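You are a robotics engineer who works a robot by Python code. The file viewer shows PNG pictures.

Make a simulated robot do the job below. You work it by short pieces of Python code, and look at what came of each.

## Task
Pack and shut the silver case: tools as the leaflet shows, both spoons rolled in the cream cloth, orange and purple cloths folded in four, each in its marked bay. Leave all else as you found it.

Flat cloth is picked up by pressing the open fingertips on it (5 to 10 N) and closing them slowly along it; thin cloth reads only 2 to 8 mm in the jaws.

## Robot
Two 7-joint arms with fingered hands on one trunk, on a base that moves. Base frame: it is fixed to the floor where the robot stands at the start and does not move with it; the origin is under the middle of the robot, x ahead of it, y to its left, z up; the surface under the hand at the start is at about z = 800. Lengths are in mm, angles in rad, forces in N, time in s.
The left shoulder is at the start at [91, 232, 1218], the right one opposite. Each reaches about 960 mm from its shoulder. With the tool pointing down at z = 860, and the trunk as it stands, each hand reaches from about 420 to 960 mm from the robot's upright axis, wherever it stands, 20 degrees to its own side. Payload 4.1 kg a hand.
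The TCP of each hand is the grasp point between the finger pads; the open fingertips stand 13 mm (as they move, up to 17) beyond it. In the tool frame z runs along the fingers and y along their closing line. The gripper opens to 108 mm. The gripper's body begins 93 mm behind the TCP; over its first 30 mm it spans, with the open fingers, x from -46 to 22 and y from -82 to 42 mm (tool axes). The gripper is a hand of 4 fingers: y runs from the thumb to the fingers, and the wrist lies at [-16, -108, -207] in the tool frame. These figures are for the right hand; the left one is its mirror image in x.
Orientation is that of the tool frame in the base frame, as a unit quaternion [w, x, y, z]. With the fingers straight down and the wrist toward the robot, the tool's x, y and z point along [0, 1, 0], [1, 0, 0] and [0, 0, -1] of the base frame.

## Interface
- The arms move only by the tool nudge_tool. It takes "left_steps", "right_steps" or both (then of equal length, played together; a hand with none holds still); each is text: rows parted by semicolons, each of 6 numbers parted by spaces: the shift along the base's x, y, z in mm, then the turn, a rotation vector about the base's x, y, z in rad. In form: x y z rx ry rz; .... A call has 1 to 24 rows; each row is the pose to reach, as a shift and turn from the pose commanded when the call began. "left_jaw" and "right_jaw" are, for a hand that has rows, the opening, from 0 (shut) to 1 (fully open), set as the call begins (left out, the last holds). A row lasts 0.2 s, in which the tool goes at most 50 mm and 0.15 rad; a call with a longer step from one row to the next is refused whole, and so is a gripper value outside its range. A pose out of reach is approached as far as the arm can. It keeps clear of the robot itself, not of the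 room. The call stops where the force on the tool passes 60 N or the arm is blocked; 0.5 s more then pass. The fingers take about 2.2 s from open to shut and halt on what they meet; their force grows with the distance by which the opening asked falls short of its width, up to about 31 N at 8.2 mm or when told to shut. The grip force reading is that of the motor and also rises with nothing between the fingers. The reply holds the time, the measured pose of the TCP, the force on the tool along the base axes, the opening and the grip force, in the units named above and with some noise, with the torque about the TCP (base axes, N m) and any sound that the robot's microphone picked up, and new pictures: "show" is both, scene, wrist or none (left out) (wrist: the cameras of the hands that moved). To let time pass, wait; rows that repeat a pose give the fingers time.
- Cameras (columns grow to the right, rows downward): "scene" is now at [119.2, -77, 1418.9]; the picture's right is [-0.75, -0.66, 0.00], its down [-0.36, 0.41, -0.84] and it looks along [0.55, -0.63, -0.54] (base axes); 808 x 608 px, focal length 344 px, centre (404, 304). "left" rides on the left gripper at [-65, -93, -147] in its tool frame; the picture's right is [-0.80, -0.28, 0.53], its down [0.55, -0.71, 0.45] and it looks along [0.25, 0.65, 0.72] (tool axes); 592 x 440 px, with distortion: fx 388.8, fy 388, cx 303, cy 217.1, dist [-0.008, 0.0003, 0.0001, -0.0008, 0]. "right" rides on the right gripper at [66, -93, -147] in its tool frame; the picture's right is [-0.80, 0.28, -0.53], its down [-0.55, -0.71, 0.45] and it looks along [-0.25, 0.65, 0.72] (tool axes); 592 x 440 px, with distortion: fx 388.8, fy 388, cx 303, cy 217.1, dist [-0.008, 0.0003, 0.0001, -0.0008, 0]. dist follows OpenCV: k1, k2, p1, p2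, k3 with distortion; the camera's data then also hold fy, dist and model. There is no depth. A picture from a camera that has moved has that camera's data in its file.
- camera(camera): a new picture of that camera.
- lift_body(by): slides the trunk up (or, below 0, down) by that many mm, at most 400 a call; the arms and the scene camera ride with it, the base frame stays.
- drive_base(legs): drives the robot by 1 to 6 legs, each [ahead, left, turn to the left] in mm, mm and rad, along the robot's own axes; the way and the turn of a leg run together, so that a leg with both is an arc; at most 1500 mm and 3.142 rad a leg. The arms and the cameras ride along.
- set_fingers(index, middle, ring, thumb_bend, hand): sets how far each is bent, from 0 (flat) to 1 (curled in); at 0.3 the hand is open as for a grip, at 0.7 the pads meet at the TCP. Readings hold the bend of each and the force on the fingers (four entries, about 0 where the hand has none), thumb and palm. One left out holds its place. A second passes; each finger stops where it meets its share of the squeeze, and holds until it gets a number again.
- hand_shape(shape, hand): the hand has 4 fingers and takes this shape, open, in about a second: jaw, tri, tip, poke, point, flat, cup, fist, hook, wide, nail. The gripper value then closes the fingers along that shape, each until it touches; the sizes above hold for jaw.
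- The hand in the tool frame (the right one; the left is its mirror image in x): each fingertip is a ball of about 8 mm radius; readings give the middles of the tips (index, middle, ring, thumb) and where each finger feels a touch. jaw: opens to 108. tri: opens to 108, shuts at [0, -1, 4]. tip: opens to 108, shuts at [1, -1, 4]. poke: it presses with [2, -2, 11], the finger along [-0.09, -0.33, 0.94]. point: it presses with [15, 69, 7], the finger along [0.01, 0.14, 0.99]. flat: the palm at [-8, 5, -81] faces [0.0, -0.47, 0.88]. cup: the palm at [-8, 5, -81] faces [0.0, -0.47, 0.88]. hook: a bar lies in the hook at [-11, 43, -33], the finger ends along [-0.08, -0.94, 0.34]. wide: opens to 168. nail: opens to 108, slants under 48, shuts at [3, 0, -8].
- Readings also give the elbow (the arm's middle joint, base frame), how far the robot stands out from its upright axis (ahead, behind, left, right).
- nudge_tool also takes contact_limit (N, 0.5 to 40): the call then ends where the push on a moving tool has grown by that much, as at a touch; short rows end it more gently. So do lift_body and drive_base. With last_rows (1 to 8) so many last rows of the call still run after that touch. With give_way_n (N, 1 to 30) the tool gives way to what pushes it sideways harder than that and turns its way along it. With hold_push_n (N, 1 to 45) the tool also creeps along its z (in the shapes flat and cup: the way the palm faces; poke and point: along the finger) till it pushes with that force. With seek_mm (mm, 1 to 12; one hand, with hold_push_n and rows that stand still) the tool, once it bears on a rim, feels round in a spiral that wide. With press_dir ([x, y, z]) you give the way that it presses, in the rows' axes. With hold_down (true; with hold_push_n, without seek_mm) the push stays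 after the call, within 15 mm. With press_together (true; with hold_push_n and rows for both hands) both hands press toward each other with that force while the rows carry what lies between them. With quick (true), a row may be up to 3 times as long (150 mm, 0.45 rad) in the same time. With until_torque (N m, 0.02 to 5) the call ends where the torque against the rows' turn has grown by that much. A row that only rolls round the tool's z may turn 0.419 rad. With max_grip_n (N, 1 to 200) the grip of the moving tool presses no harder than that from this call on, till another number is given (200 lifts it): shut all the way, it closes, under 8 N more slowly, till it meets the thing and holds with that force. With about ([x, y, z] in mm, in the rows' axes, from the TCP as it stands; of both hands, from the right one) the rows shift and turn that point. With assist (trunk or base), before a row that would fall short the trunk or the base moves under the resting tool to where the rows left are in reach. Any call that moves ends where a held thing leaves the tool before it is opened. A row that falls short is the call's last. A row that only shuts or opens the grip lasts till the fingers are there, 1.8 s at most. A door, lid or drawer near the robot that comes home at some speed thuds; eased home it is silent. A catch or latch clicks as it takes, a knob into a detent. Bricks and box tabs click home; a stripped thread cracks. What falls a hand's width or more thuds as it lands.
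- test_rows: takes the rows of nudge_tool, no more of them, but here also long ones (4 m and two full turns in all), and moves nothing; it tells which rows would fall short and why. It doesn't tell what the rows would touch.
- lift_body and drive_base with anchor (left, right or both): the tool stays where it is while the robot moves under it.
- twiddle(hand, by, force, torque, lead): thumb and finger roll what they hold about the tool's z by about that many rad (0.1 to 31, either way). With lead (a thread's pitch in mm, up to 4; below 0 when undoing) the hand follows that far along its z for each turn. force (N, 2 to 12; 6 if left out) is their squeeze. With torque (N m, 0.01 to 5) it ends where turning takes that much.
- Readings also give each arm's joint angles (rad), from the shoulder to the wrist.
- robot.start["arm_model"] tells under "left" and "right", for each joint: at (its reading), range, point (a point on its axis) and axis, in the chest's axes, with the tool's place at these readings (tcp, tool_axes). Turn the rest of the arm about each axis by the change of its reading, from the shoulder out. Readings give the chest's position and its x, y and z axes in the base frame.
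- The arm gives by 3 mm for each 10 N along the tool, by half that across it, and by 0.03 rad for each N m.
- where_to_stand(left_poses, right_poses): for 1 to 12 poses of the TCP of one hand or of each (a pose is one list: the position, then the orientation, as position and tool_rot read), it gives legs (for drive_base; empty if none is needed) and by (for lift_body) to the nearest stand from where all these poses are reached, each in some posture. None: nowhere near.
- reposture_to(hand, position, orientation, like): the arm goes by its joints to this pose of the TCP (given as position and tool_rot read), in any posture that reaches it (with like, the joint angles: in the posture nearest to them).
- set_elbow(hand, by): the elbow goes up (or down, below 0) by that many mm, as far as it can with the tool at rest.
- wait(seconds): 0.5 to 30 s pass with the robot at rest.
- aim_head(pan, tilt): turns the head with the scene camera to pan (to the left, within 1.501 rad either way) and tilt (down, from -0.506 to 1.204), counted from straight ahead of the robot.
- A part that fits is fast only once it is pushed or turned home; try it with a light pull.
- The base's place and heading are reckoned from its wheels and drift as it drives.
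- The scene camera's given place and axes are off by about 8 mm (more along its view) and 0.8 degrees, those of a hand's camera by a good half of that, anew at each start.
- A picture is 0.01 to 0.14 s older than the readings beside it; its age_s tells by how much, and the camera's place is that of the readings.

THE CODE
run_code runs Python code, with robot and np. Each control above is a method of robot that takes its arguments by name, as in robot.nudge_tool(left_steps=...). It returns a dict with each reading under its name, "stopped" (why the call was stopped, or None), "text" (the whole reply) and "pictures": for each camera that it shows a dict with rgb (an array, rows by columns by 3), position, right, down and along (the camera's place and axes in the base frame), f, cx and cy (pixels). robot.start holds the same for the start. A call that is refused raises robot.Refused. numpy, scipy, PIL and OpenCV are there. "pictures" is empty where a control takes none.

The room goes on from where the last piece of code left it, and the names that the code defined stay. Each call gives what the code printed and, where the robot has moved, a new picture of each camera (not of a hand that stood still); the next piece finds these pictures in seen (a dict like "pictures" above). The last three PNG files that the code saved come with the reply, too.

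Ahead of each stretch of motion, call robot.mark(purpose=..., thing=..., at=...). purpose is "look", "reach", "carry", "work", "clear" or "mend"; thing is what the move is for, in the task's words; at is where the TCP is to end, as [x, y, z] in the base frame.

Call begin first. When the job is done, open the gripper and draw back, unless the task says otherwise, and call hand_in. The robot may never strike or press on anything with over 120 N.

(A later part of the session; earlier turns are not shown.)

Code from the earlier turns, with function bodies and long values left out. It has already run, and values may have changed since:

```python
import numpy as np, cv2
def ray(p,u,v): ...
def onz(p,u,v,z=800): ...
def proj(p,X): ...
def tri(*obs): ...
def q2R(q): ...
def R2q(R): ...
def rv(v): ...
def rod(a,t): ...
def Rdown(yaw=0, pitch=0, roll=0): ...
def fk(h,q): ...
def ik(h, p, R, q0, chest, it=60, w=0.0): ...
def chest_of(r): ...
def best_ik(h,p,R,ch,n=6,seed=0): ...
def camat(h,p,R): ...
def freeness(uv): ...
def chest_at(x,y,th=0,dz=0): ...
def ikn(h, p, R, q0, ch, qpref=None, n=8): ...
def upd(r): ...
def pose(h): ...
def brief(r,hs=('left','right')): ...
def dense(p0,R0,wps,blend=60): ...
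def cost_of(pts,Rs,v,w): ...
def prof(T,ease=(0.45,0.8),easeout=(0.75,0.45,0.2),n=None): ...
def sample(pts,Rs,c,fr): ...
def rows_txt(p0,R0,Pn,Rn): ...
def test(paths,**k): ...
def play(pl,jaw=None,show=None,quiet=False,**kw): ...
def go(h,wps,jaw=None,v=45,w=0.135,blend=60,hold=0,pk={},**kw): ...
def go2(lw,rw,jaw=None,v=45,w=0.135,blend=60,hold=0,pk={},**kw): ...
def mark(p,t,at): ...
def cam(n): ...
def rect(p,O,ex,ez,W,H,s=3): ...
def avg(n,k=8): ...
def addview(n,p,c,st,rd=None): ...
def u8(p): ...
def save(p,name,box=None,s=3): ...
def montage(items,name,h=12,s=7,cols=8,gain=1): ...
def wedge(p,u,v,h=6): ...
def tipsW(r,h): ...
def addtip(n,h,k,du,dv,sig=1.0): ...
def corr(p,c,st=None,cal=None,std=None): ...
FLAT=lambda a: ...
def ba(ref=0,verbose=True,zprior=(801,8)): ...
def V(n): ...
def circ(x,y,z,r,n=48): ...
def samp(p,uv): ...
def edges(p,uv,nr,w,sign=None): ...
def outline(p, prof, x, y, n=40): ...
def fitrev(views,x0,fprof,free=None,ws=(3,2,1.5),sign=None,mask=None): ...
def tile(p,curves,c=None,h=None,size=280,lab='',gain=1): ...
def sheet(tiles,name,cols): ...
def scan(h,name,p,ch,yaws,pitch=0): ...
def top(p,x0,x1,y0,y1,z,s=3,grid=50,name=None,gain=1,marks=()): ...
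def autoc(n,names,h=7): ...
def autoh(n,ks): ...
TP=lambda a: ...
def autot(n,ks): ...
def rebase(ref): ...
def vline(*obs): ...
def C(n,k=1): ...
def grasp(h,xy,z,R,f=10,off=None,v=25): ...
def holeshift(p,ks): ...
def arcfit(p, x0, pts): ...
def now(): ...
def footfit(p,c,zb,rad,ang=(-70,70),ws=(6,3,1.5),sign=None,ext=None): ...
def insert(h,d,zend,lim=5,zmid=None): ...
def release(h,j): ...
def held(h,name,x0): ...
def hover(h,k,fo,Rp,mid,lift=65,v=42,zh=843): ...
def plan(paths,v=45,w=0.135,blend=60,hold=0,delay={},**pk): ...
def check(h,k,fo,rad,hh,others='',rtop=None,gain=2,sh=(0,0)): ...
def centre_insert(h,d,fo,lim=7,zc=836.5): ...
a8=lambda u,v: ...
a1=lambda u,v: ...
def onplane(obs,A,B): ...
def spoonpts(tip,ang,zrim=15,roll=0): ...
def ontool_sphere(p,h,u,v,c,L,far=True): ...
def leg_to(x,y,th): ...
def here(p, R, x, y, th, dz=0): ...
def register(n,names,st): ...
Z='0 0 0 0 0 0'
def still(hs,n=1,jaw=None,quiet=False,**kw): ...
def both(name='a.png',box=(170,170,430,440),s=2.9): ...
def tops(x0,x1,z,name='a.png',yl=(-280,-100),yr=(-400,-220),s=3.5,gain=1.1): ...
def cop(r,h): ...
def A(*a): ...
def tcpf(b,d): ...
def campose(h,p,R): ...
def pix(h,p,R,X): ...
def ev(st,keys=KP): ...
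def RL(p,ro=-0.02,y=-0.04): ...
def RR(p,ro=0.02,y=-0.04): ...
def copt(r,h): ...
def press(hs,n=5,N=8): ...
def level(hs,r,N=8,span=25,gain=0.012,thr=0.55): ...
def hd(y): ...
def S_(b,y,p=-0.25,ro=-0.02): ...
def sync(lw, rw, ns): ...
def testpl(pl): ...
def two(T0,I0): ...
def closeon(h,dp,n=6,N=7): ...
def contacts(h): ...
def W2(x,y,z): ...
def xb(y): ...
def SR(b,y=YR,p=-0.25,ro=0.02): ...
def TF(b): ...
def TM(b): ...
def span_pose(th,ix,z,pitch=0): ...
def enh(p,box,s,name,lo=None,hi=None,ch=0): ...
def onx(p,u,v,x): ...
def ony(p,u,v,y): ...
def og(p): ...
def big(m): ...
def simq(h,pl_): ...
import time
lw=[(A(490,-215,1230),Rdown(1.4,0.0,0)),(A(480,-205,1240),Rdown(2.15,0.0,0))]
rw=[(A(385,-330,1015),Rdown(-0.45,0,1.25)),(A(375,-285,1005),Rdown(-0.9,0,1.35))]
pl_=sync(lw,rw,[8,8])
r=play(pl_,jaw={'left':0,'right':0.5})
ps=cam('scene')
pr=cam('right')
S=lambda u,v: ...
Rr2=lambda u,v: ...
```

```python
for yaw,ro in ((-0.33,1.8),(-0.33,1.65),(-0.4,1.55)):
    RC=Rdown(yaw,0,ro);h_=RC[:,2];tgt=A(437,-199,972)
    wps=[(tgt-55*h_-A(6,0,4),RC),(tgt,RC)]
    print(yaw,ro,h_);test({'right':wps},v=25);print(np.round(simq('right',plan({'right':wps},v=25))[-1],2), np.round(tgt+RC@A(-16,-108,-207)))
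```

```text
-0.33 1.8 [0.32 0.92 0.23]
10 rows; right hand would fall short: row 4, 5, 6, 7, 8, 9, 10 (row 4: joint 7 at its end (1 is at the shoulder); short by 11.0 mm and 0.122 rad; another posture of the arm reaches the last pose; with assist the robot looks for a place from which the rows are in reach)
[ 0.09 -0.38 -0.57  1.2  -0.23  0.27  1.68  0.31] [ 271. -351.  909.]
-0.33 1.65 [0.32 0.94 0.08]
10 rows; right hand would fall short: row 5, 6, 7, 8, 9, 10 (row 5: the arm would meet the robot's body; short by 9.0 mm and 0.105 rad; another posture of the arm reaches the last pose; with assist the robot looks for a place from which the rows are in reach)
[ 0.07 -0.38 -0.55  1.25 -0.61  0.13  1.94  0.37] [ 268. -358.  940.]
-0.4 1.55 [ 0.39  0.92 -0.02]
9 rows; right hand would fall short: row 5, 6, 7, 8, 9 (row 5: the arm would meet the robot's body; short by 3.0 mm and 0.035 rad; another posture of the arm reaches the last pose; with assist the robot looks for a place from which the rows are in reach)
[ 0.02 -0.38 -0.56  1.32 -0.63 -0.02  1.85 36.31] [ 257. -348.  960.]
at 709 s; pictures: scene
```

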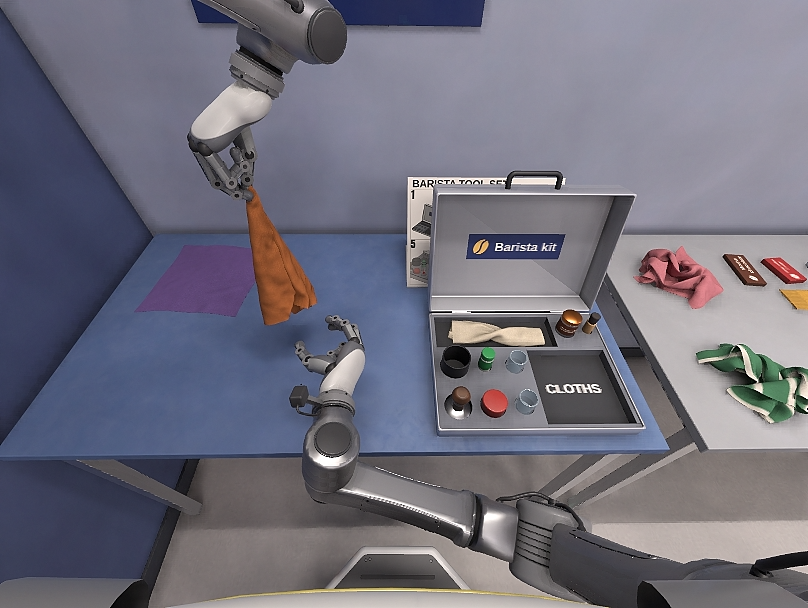

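```python
lw=[(A(470,-262,1282),Rdown(1.55,0,0))]
RC=Rdown(-0.88,0,1.48)
rw=[(A(376,-284,1010),RC)]
pl_=sync(lw,rw,[9]);ok=testpl(pl_)
test({'right':[(A(376,-284,1010),RC),(A(438,-231,1015),RC)]},v=20)
if ok:
    r=play(pl_,jaw={'left':0,'right':0.36})
    time.sleep(1.0)
    ps=cam('scene');pr=cam('right')
    save(ps,'a.png',(220,170,400,400),4);save(255*(pr['rgb']/255.)**0.8,'b.png',None,1.8)
```

```text
12 rows; every row is in reach
8 rows; every row is in reach
t 711.8 stopped None {}
  left [469.6, -260.6, 1281.9] [0.001, 0.009, 1.0, 0.0] F [0.3, -0.2, 0.7] gap 0.0 grip 31.1 ff [0.0, 0.0, 0.1, 0.0, 0.1, 0.0] 
     q [2.344, 0.74, -2.124, 1.787, 2.093, -1.63, 2.709] elb [226.5, -137.5, 1616.0]
  right [375.6, -285.6, 1010.3] [-0.224, 0.696, 0.25, 0.635] F [-0.1, 0.6, 0.3] gap 38.1 grip 0.0 ff [0.0, 0.0, 0.0, 0.1, 0.0, 0.0] 
     q [0.3, 0.054, -1.23, 1.634, -1.171, -1.222, 2.957] elb [23.2, -635.4, 949.2]
  >> left joints allow a turn about the tool's z of: [5.585, -0.873]
  >> right joints allow a turn about the tool's z of: [0.698, -6.283]
at 713 s; pictures: scene, right, left, a.png, b.png
```

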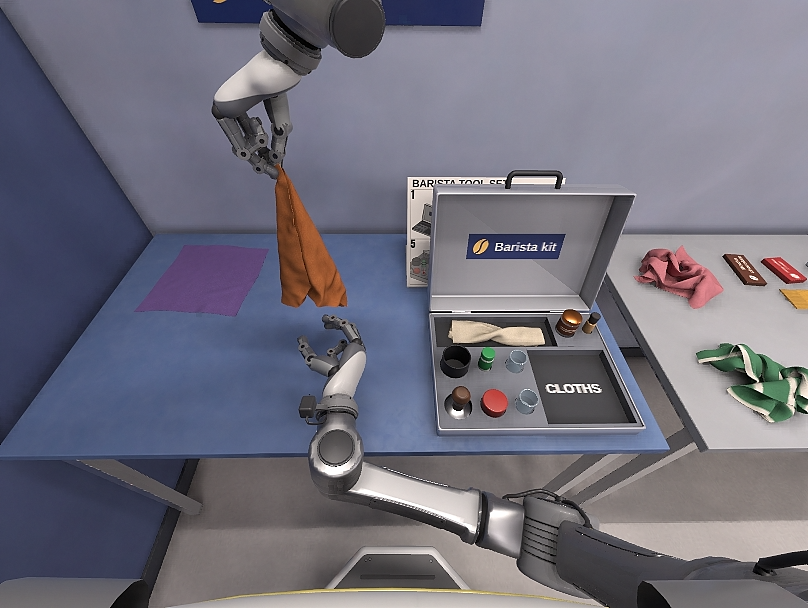

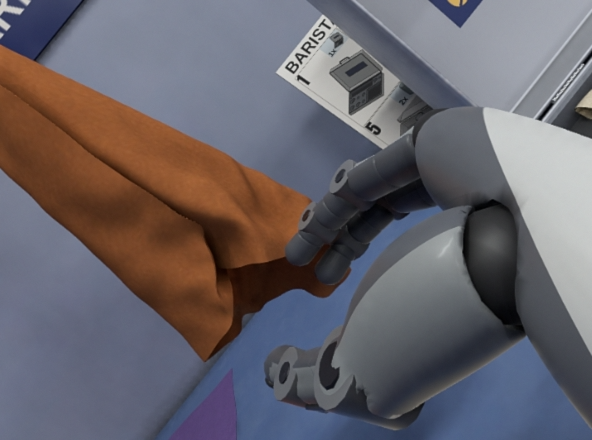

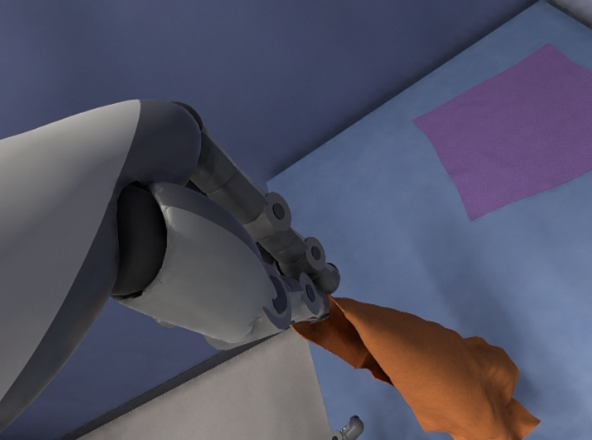

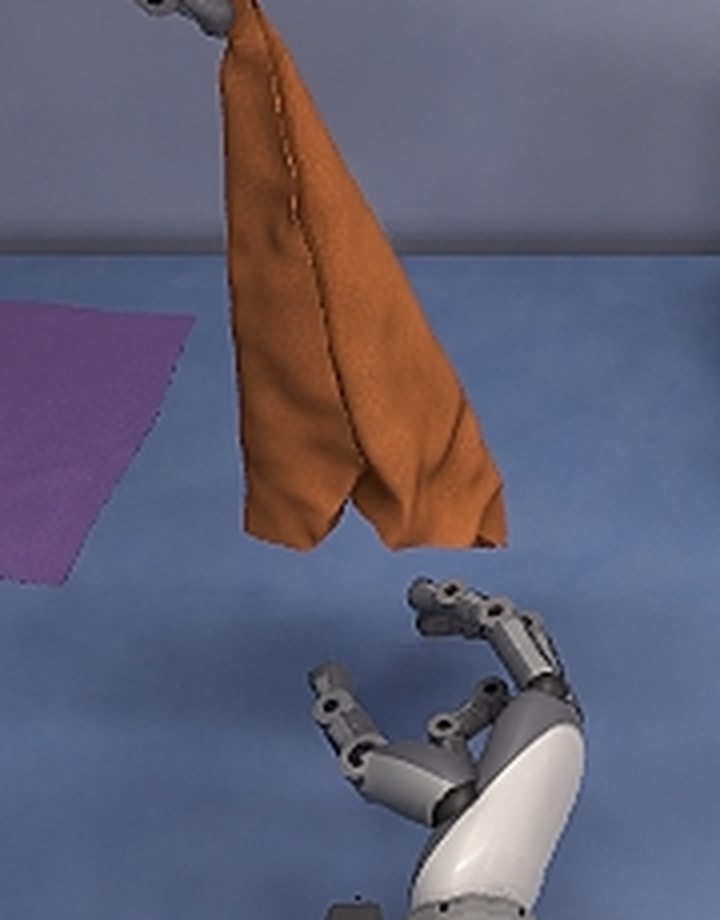

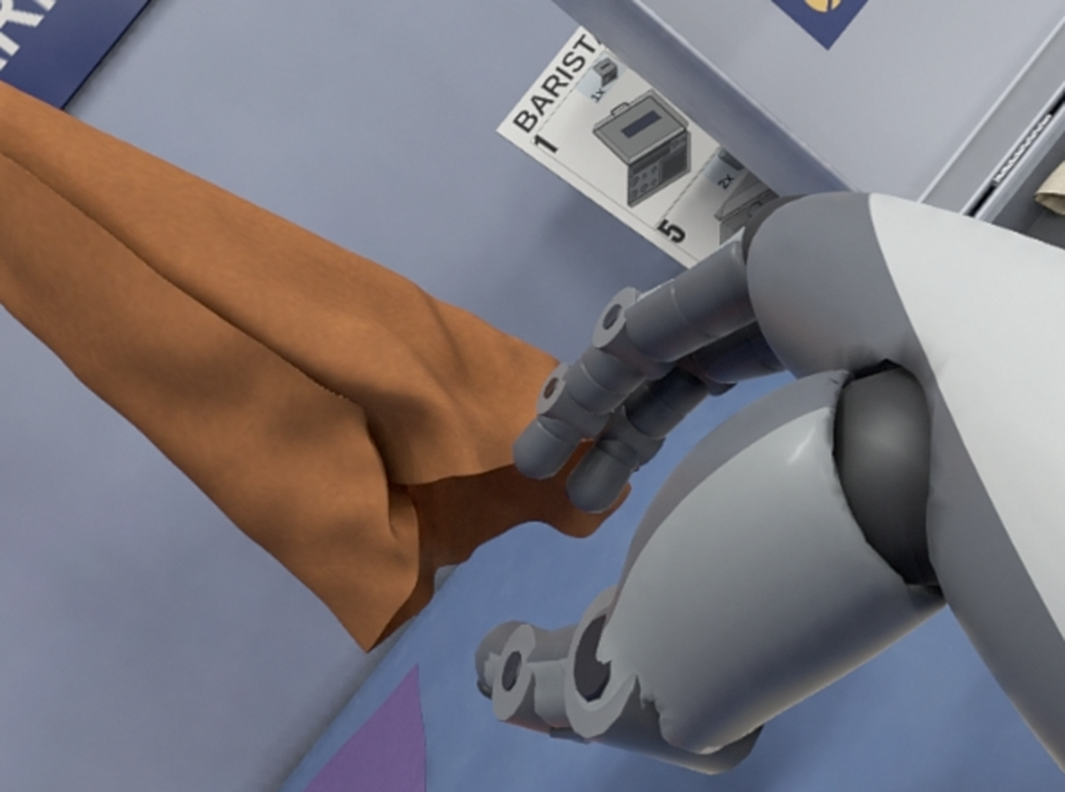

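```python
ps=cam('scene');pr=cam('right')
save(255*(ps['rgb'][260:320,270:330]/255.)**0.9,'a.png',None,14);save(255*(pr['rgb'][200:380,150:330]/255.)**0.6,'b.png',None,5)
S=lambda u,v:(ps,220+u/4,170+v/4);Rr2=lambda u,v:(pr,u/1.8,v/1.8)
for nm,a,b in (('hem bend',(360,462),(365,408)),('low',(312,549),(418,575)),('left',(245,533),(370,650)),('tip',(350,497),(408,490)),('Alow',(392,547),(512,467))):
    X,e=tri(S(*a),Rr2(*b));p0,R0=pose('right');print(nm,X,e,np.round(R0.T@(X-p0)))
```

```text
hem bend [ 442.33 -274.28 1058.76] [1.0, 1.0] [54. 34. 54.]
low [ 432.73 -241.58 1011.76] [0.4, 0.4] [ 8.  2. 72.]
left [ 455.17 -203.76 1001.26] [0.6, 0.6] [  2. -13. 114.]
tip [ 450.17 -260.61 1027.87] [0.9, 0.9] [24. 28. 72.]
Alow [ 430.2  -284.48 1010.82] [4.6, 4.6] [ 4. 34. 43.]
at 713 s; pictures: a.png, b.png
```

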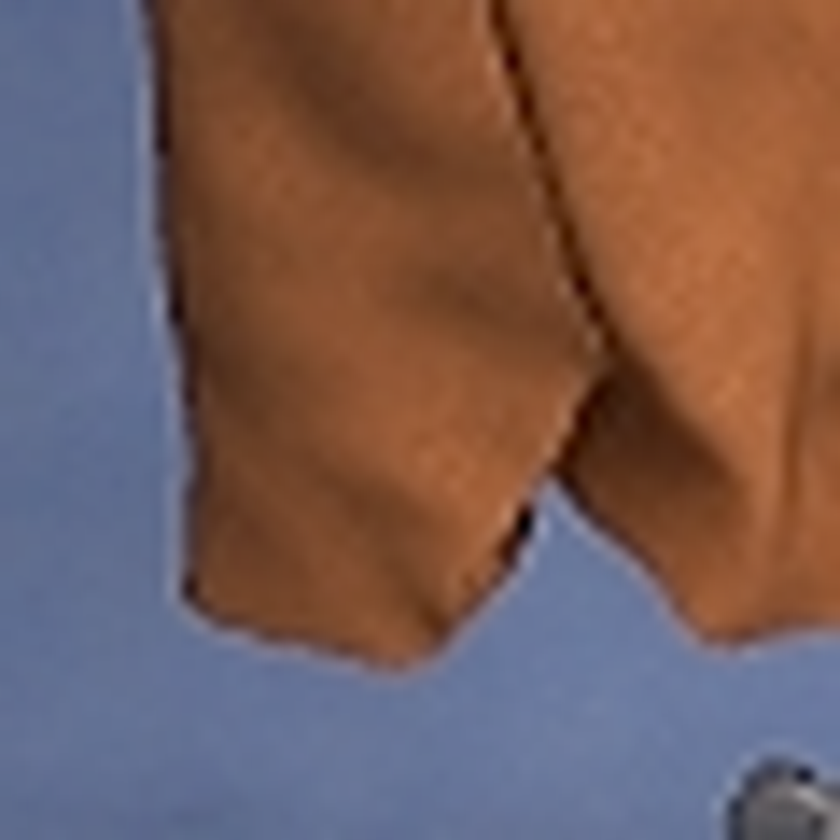

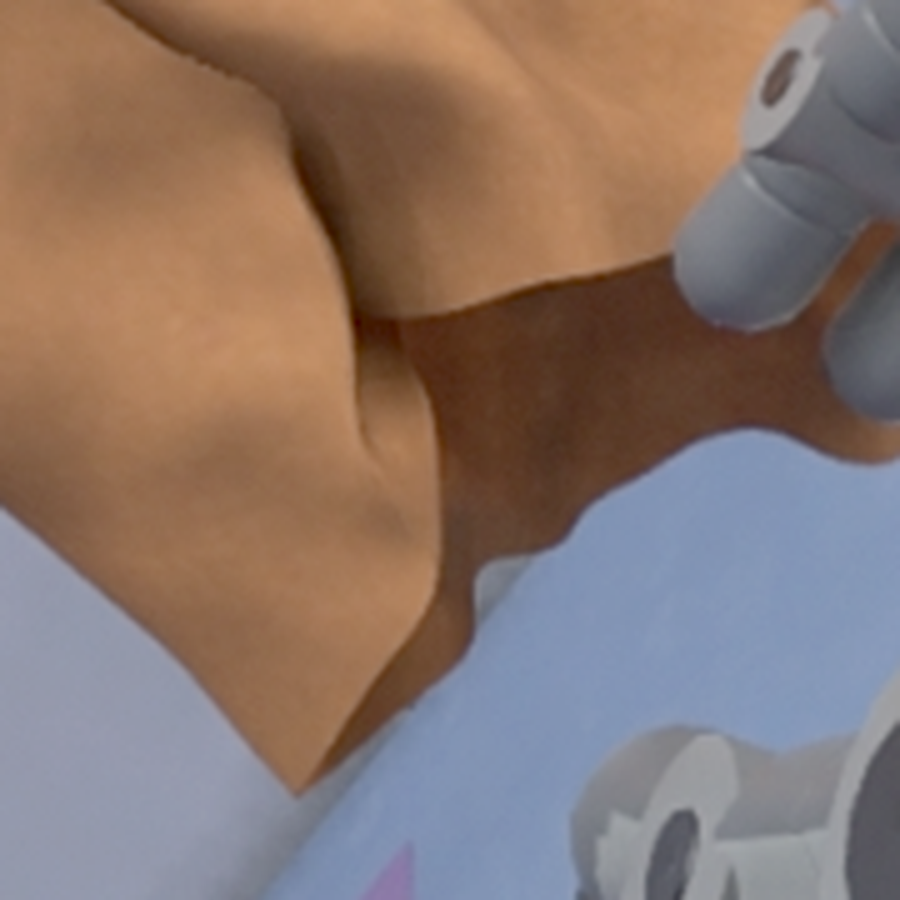

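```python
p0,R0=pose('right');T=lambda x,y,z:(p0+R0@A(x,y,z),R0)
wps=[T(-18,1,35),T(-14,2,78),T(15,2,83)]
t=test({'right':wps},v=14)
mark('mend','orange cloth',wps[-1][0])
r=go('right',wps,jaw=0.28,v=14,blend=14)
ps=cam('scene');pr=cam('right')
save(ps,'a.png',(260,250,370,380),7);save(255*(pr['rgb'][180:440,150:410]/255.)**0.7,'b.png',None,3.6)
```

```text
10 rows; right hand would fall short: row 6, 7, 8, 9, 10 (row 6: the arm would meet the robot's body; short by 13.0 mm and 0.0 rad; another posture of the arm reaches the last pose; with assist the robot looks for a place from which the rows are in reach)
t 715.1 stopped None {}
  right [416.7, -252.7, 988.7] [-0.224, 0.695, 0.251, 0.635] F [0.5, 0.3, 0.5] gap 29.2 grip 0.2 ff [0.0, 0.1, 0.0, 0.0, 0.0, 0.0] 
     q [0.248, -0.099, -1.058, 1.403, -1.314, -1.012, 3.007] elb [4.9, -577.4, 950.3]
  >> right hand out of reach, approached as far as the arm can: row 6 (row 6: the arm would meet the robot's body; short by 7.0 mm and 0.0 rad)
  >> right joints allow a turn about the tool's z of: [0.0, -6.283]
at 715 s; pictures: scene, right, a.png, b.png
```

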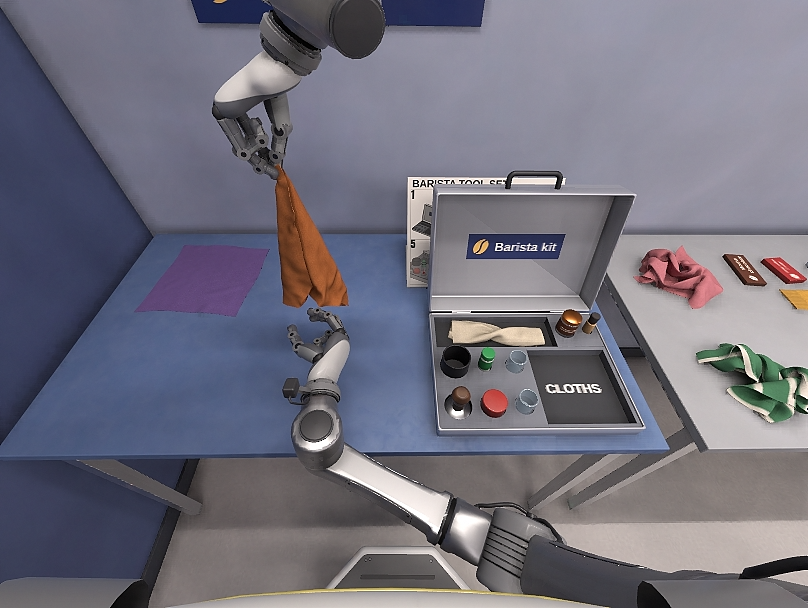

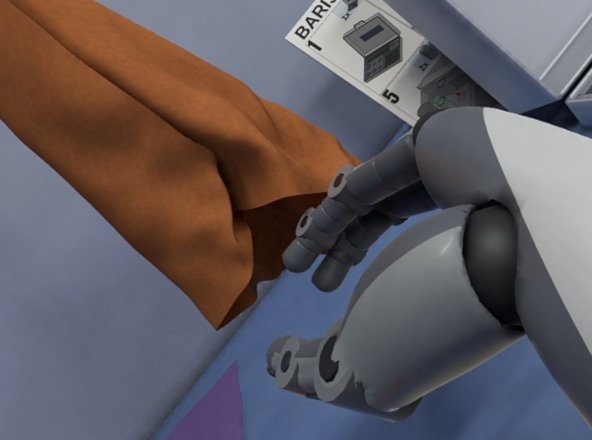

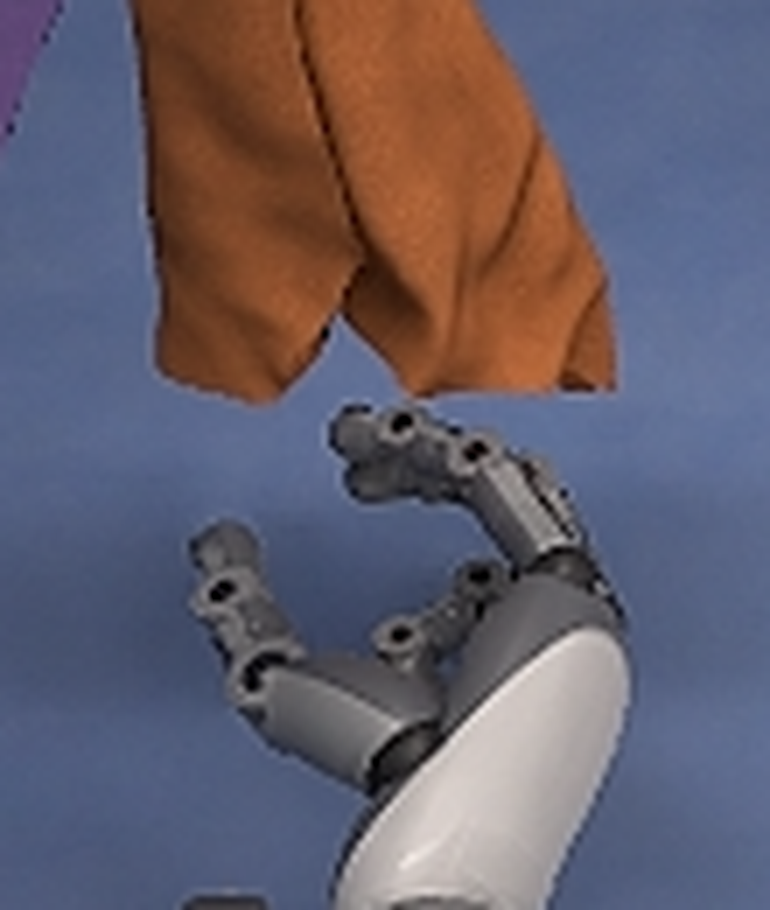

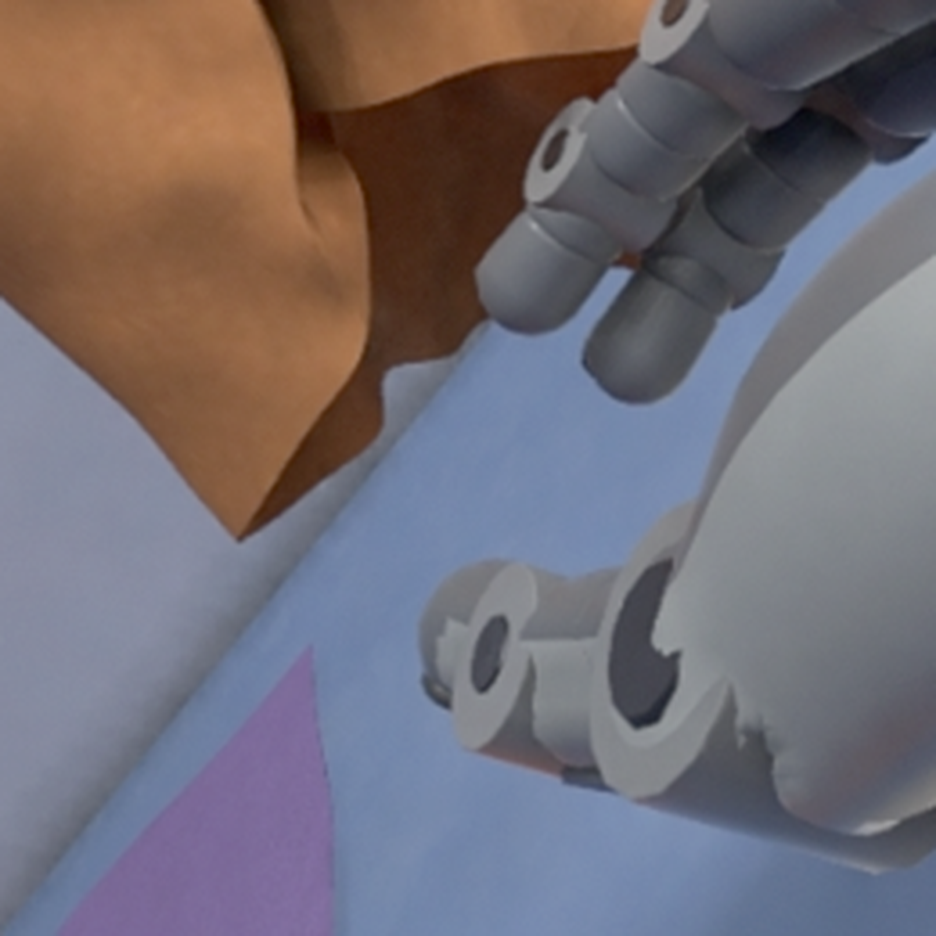

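```python
Tg=p0+R0@A(15,2,83);d=pose('right')[0]-Tg;print(d)
pL,RLc=pose('left')
r=go('left',[(pL+A(d[0],d[1],0),RLc),(pL+d,RLc)],jaw=0,v=8,blend=8)
ps=cam('scene');pr=cam('right')
save(ps,'a.png',(260,250,370,380),7);save(255*(pr['rgb'][180:440,150:410]/255.)**0.7,'b.png',None,3.6)
```

```text
[-25.25 -18.72 -28.79]
t 718.1 stopped None {}
  left [444.0, -280.8, 1252.9] [-0.001, 0.008, 1.0, 0.0] F [-0.6, -0.8, 0.5] gap 0.0 grip 31.4 ff [0.0, 0.0, 0.0, 0.1, 0.0, 0.0] 
     q [2.335, 0.712, -2.107, 1.873, 2.114, -1.585, 2.812] elb [230.3, -149.1, 1615.4]
  >> left joints allow a turn about the tool's z of: [5.76, -0.873]
at 718 s; pictures: scene, left, a.png, b.png
```

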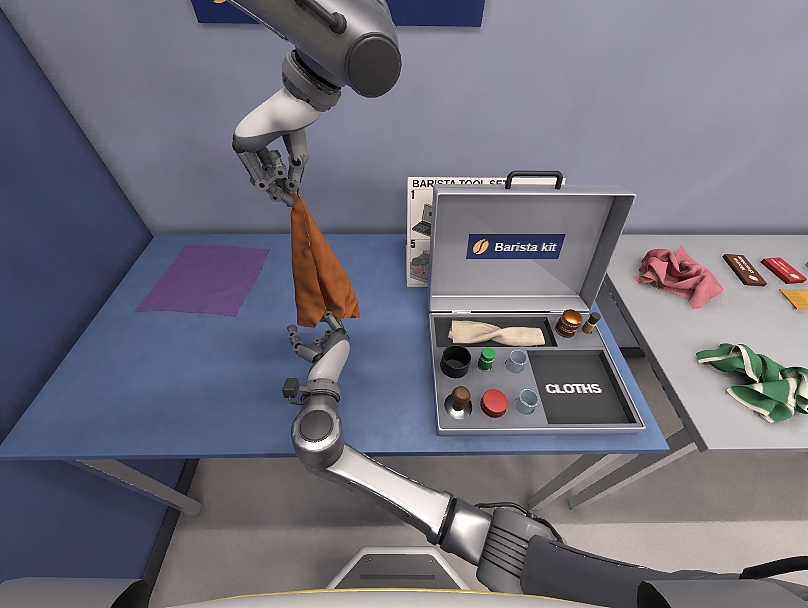

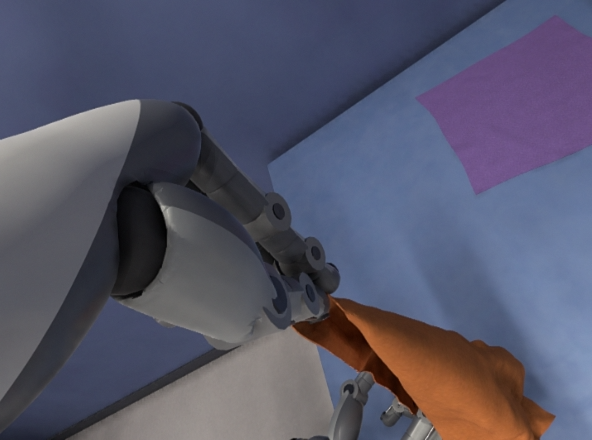

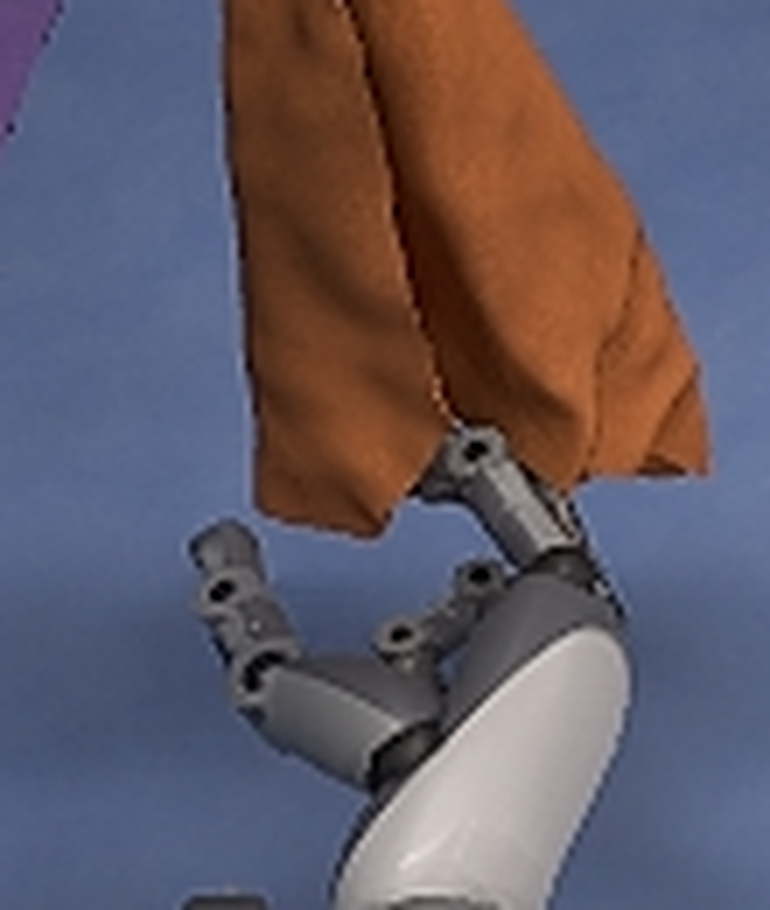

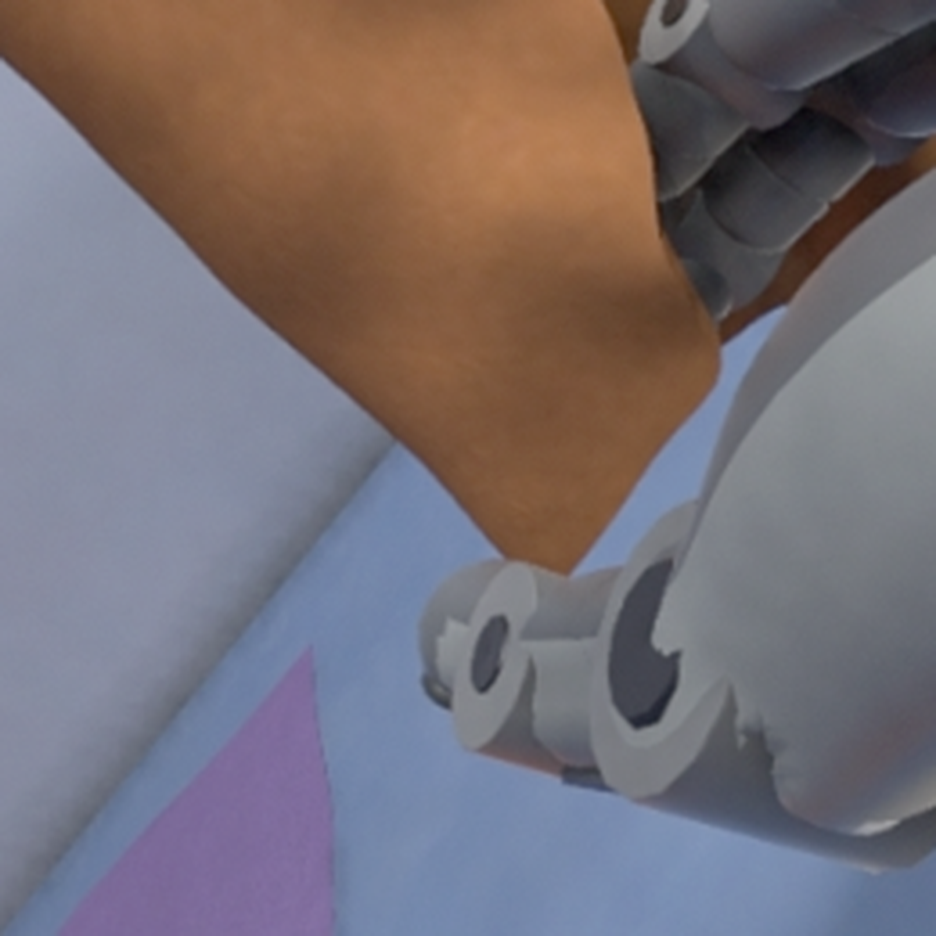

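```python
p0,R0=pose('right')
X,e=tri((ps,314,326.9),(pr,349.4,284));print(np.round(R0.T@(X-p0)),e)
pL,RLc=pose('left')
r=upd(robot.nudge_tool(left_steps='1 1 -4 0 0 0; 2 2 -8 0 0 0; 2 2 -8 0 0 0; 2 2 -8 0 0 0; 2 2 -8 0 0 0; 2 2 -8 0 0 0; 2 2 -8 0 0 0',right_steps='; '.join([Z]*7),left_jaw=0.0,right_jaw=0.0))
brief(r);print(r['right_fingertips'],r['left_fingertips'])
ps=cam('scene');pr=cam('right')
save(ps,'a.png',(260,250,370,380),7);save(255*(pr['rgb'][180:440,150:410]/255.)**0.7,'b.png',None,3.6)
```

```text
[-12.   7. -15.] [0.9, 0.9]
t 721.2 stopped None {}
  left [445.4, -279.0, 1245.8] [-0.001, 0.008, 1.0, 0.0] F [-0.5, -0.3, -1.1] gap 0.0 grip 31.4 ff [0.0, 0.0, 0.1, 0.0, 0.0, 0.0] 
     q [2.323, 0.71, -2.112, 1.876, 2.103, -1.574, 2.817] elb [233.1, -147.6, 1611.7]
  right [416.9, -252.7, 988.6] [-0.224, 0.696, 0.25, 0.635] F [0.7, 0.6, -0.3] gap 0.0 grip 31.2 ff [0.1, 0.0, 0.0, 0.1, 0.0, 0.1] 
     q [0.25, -0.099, -1.058, 1.401, -1.312, -1.014, 3.007] elb [4.9, -577.4, 950.3]
  >> left joints allow a turn about the tool's z of: [5.76, -0.873]
  >> right joints allow a turn about the tool's z of: [0.0, -6.283]
[[11.5, 0.4, 4.5], [-10.6, 2.1, 4.5], [-26.7, -6.5, -61.6], [0.9, -7.0, 2.6]] [[-10.5, 2.0, 3.7], [10.2, -4.0, 1.8], [27.5, -3.7, -71.7], [-0.6, -6.2, 1.7]]
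at 721 s; pictures: scene, right, left, a.png, b.png
```

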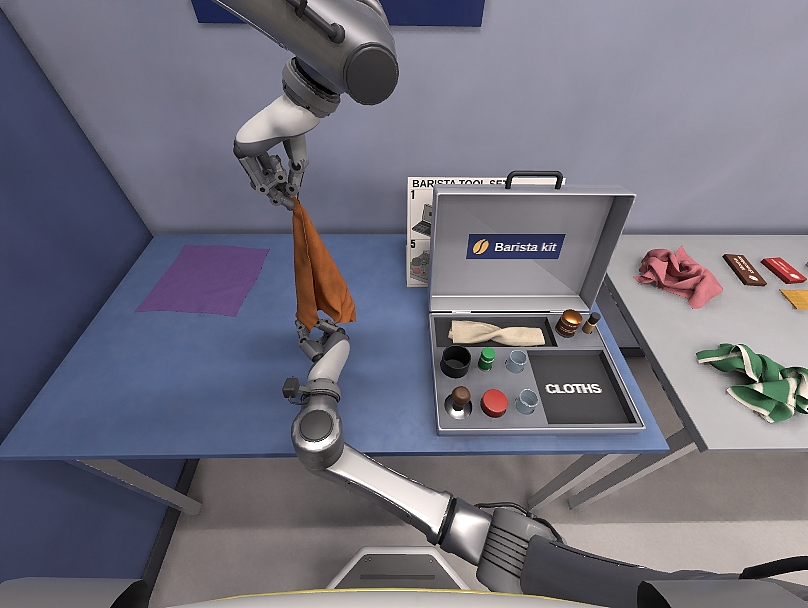

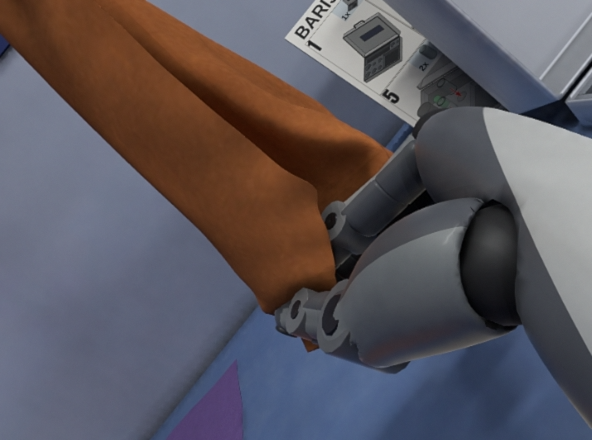

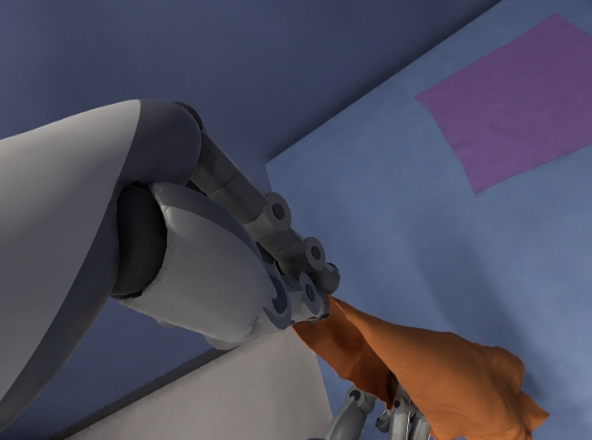

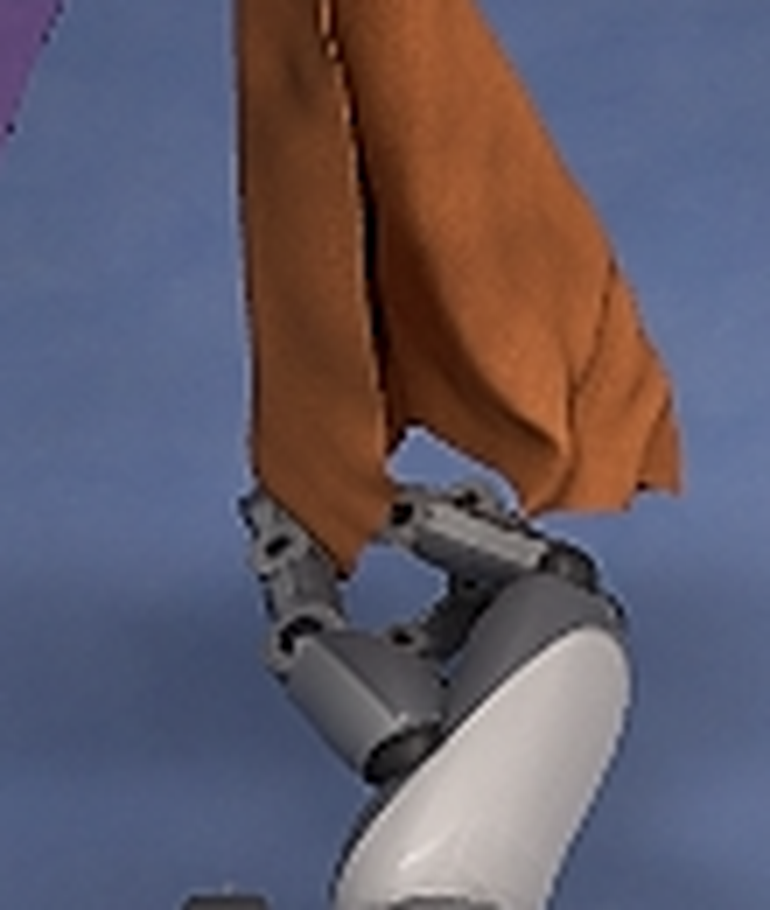

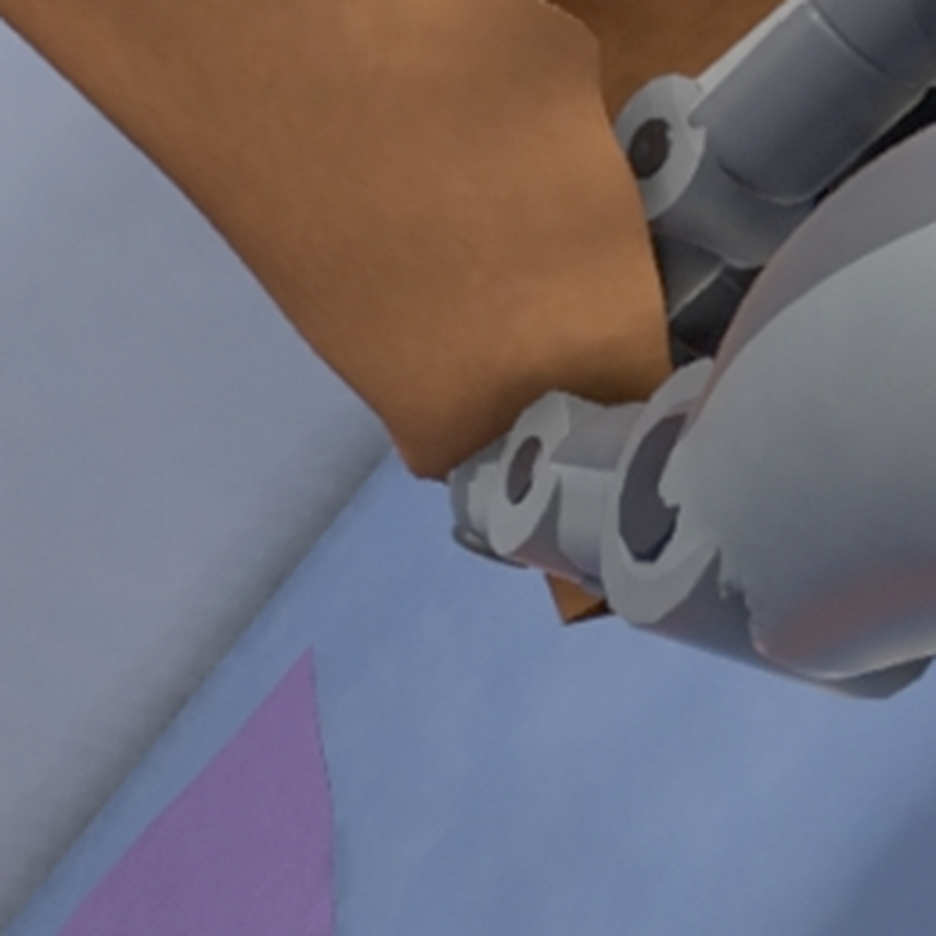

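```python
lw=[(A(438,-215,1210),Rdown(1.5,0,0)),(A(430,-150,1170),Rdown(1.35,0,0)),(A(425,-108,1130),Rdown(1.2,0,0))]
rw=[(A(418,-290,1005),Rdown(-0.6,0,1.15)),(A(420,-335,1055),Rdown(-0.2,0,0.65)),(A(412,-348,1130),Rdown(0.15,0.1,0.15))]
pl_=sync(lw,rw,[6,6,6])
print(np.round(np.linalg.norm(pl_['left'][0]-pl_['right'][0],axis=1)))
ok=testpl(pl_)
print(np.round(simq('left',pl_)[-1],2),np.round(simq('right',pl_)[-1],2))
```

```text
[257. 250. 241. 234. 227. 222. 217. 212. 208. 207. 208. 211. 215. 216. 218. 220. 225. 232. 237. 240. 240.]
21 rows; every row is in reach
[ 2.17  1.11 -2.39  2.3   1.4  -1.33  2.72  0.  ] [ 1.25  0.5  -1.21  2.16  0.62 -1.59  1.62  0.  ]
at 724 s; pictures: scene
```

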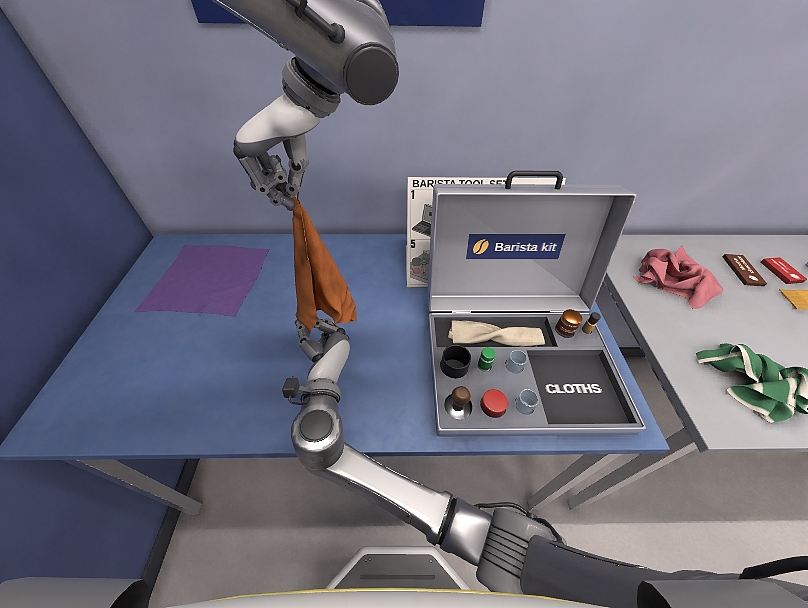

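```python
rw=[(A(398,-285,1003),Rdown(-0.6,0,1.15)),(A(405,-335,1055),Rdown(-0.2,0,0.65)),(A(412,-348,1130),Rdown(0.15,0.1,0.15))]
pl_=sync(lw,rw,[6,6,6])
if testpl(pl_):
    mark('mend','orange cloth',rw[-1][0])
    r=play(pl_,jaw={'left':0,'right':0});print(r['left_fingertips'],r['right_fingertips'])
    ps=cam('scene');save(ps,'a.png',(150,180,480,450),3)
```

```text
21 rows; every row is in reach
t 731.0 stopped None {}
  left [426.3, -107.6, 1128.8] [0.001, 0.185, 0.983, -0.004] F [0.0, 0.0, 0.5] gap 0.0 grip 31.4 ff [0.0, 0.1, 0.0, 0.0, 0.0, 0.0] 
     q [2.007, 1.222, -2.166, 2.323, 1.353, -1.492, 2.688] elb [213.1, 52.7, 1516.4]
  right [411.8, -347.0, 1131.1] [-0.026, 0.654, 0.752, 0.085] F [0.0, 0.4, -0.9] gap 0.0 grip 31.0 ff [0.0, 0.0, 0.0, 0.0, 0.1, 0.0] 
     q [1.086, 0.361, -1.021, 2.142, 0.515, -1.752, 1.428] elb [261.1, -712.7, 1168.3]
  >> left joints allow a turn about the tool's z of: [1.745, -0.524]
  >> right joints allow a turn about the tool's z of: [1.222, -3.84]
[[-10.5, 2.0, 3.7], [10.2, -4.0, 1.8], [27.5, -3.7, -71.7], [-0.6, -6.2, 1.7]] [[10.1, 2.6, 4.6], [-9.4, 1.3, 5.1], [-26.3, -5.0, -71.4], [1.5, -4.8, 3.0]]
at 731 s; pictures: scene, right, left, a.png
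```

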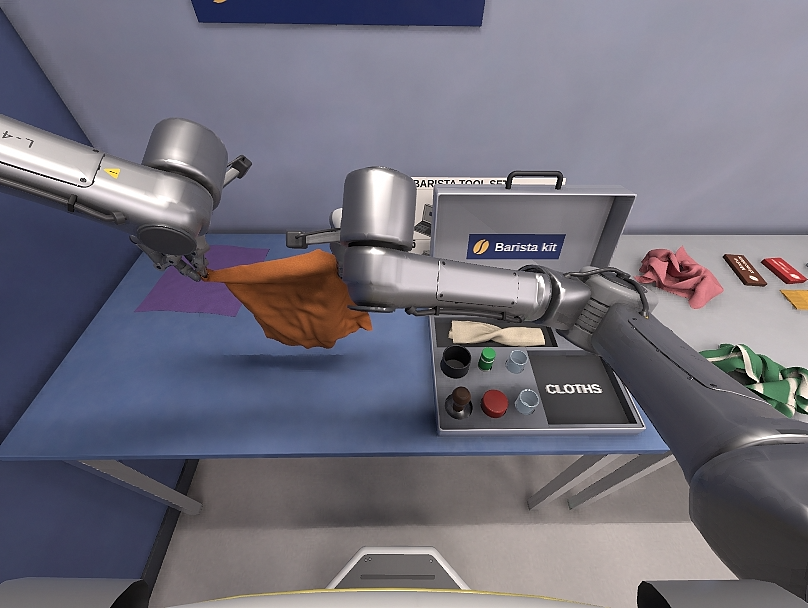

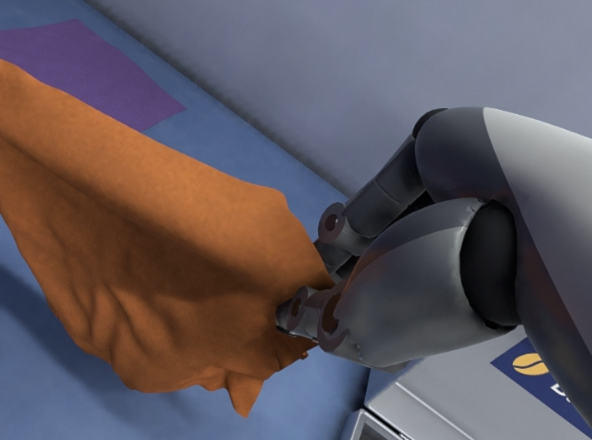

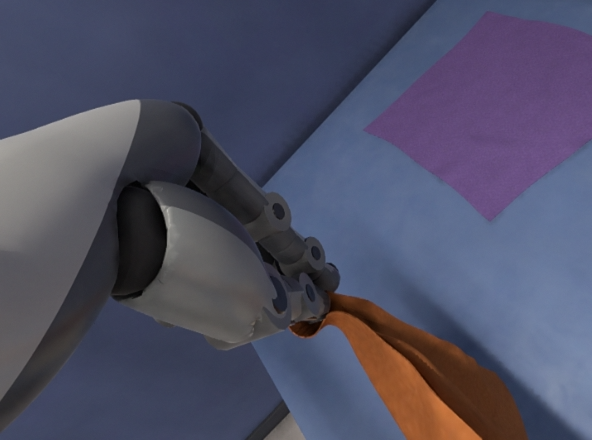

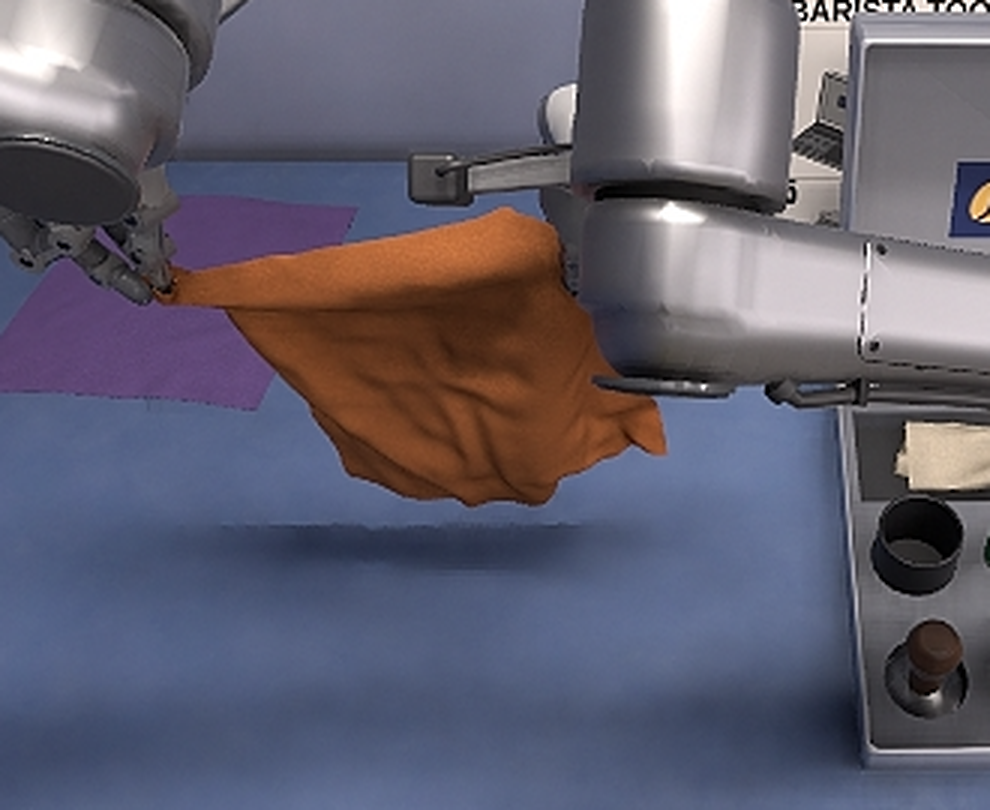

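```python
def LP(x,z,yl,sp=243,yc=-228,pr_=0.0,yr=0.15,ro=0.15,dzr=0):
    return (A(x+7,yc+sp/2,z),Rdown(yl,0,0)),(A(x-7,yc-sp/2,z+dzr),Rdown(yr,pr_,ro))
W=[LP(610,1105,1.55,pr_=0.1),LP(590,1050,1.6,pr_=0.05),LP(500,965,1.6),LP(405,885,1.5),LP(335,835,1.4)]
pl_=sync([w[0] for w in W],[w[1] for w in W],[7,3,6,6,5])
print(np.round(np.linalg.norm(pl_['left'][0]-pl_['right'][0],axis=1)))
ok=testpl(pl_)
print(np.round(simq('left',pl_)[::6],2),np.round(simq('right',pl_)[::6],2))
```

```text
[240. 240. 241. 241. 242. 242. 243. 243. 243. 243. 243. 243. 243. 243. 243. 243. 243. 243. 243. 243. 243. 243. 243. 243. 243. 243. 243. 243. 243. 243.]
30 rows; every row is in reach
[[ 1.99  1.19 -2.16  2.27  1.37 -1.48  2.68  0.  ]
 [ 1.83  0.87 -2.09  1.56  1.6  -1.48  2.51  0.02]
 [ 1.71  0.82 -2.12  1.56  1.58 -1.43  2.69  0.  ]
 [ 1.61  0.88 -2.17  1.87  1.39 -1.36  2.98  0.3 ]
 [ 1.    1.   -1.64  2.06  0.91 -1.75  2.98  0.16]] [[ 1.08  0.37 -1.01  2.11  0.52 -1.72  1.41  0.3 ]
 [ 1.17  0.32 -0.99  1.58  0.58 -1.35  1.16  0.01]
 [ 1.06  0.3  -1.05  1.56  0.53 -1.28  1.17  0.  ]
 [ 0.86  0.32 -1.16  1.75  0.36 -1.33  1.29  0.  ]
 [ 0.67  0.33 -1.3   1.86  0.13 -1.34  1.39  0.  ]]
at 733 s; pictures: scene
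```

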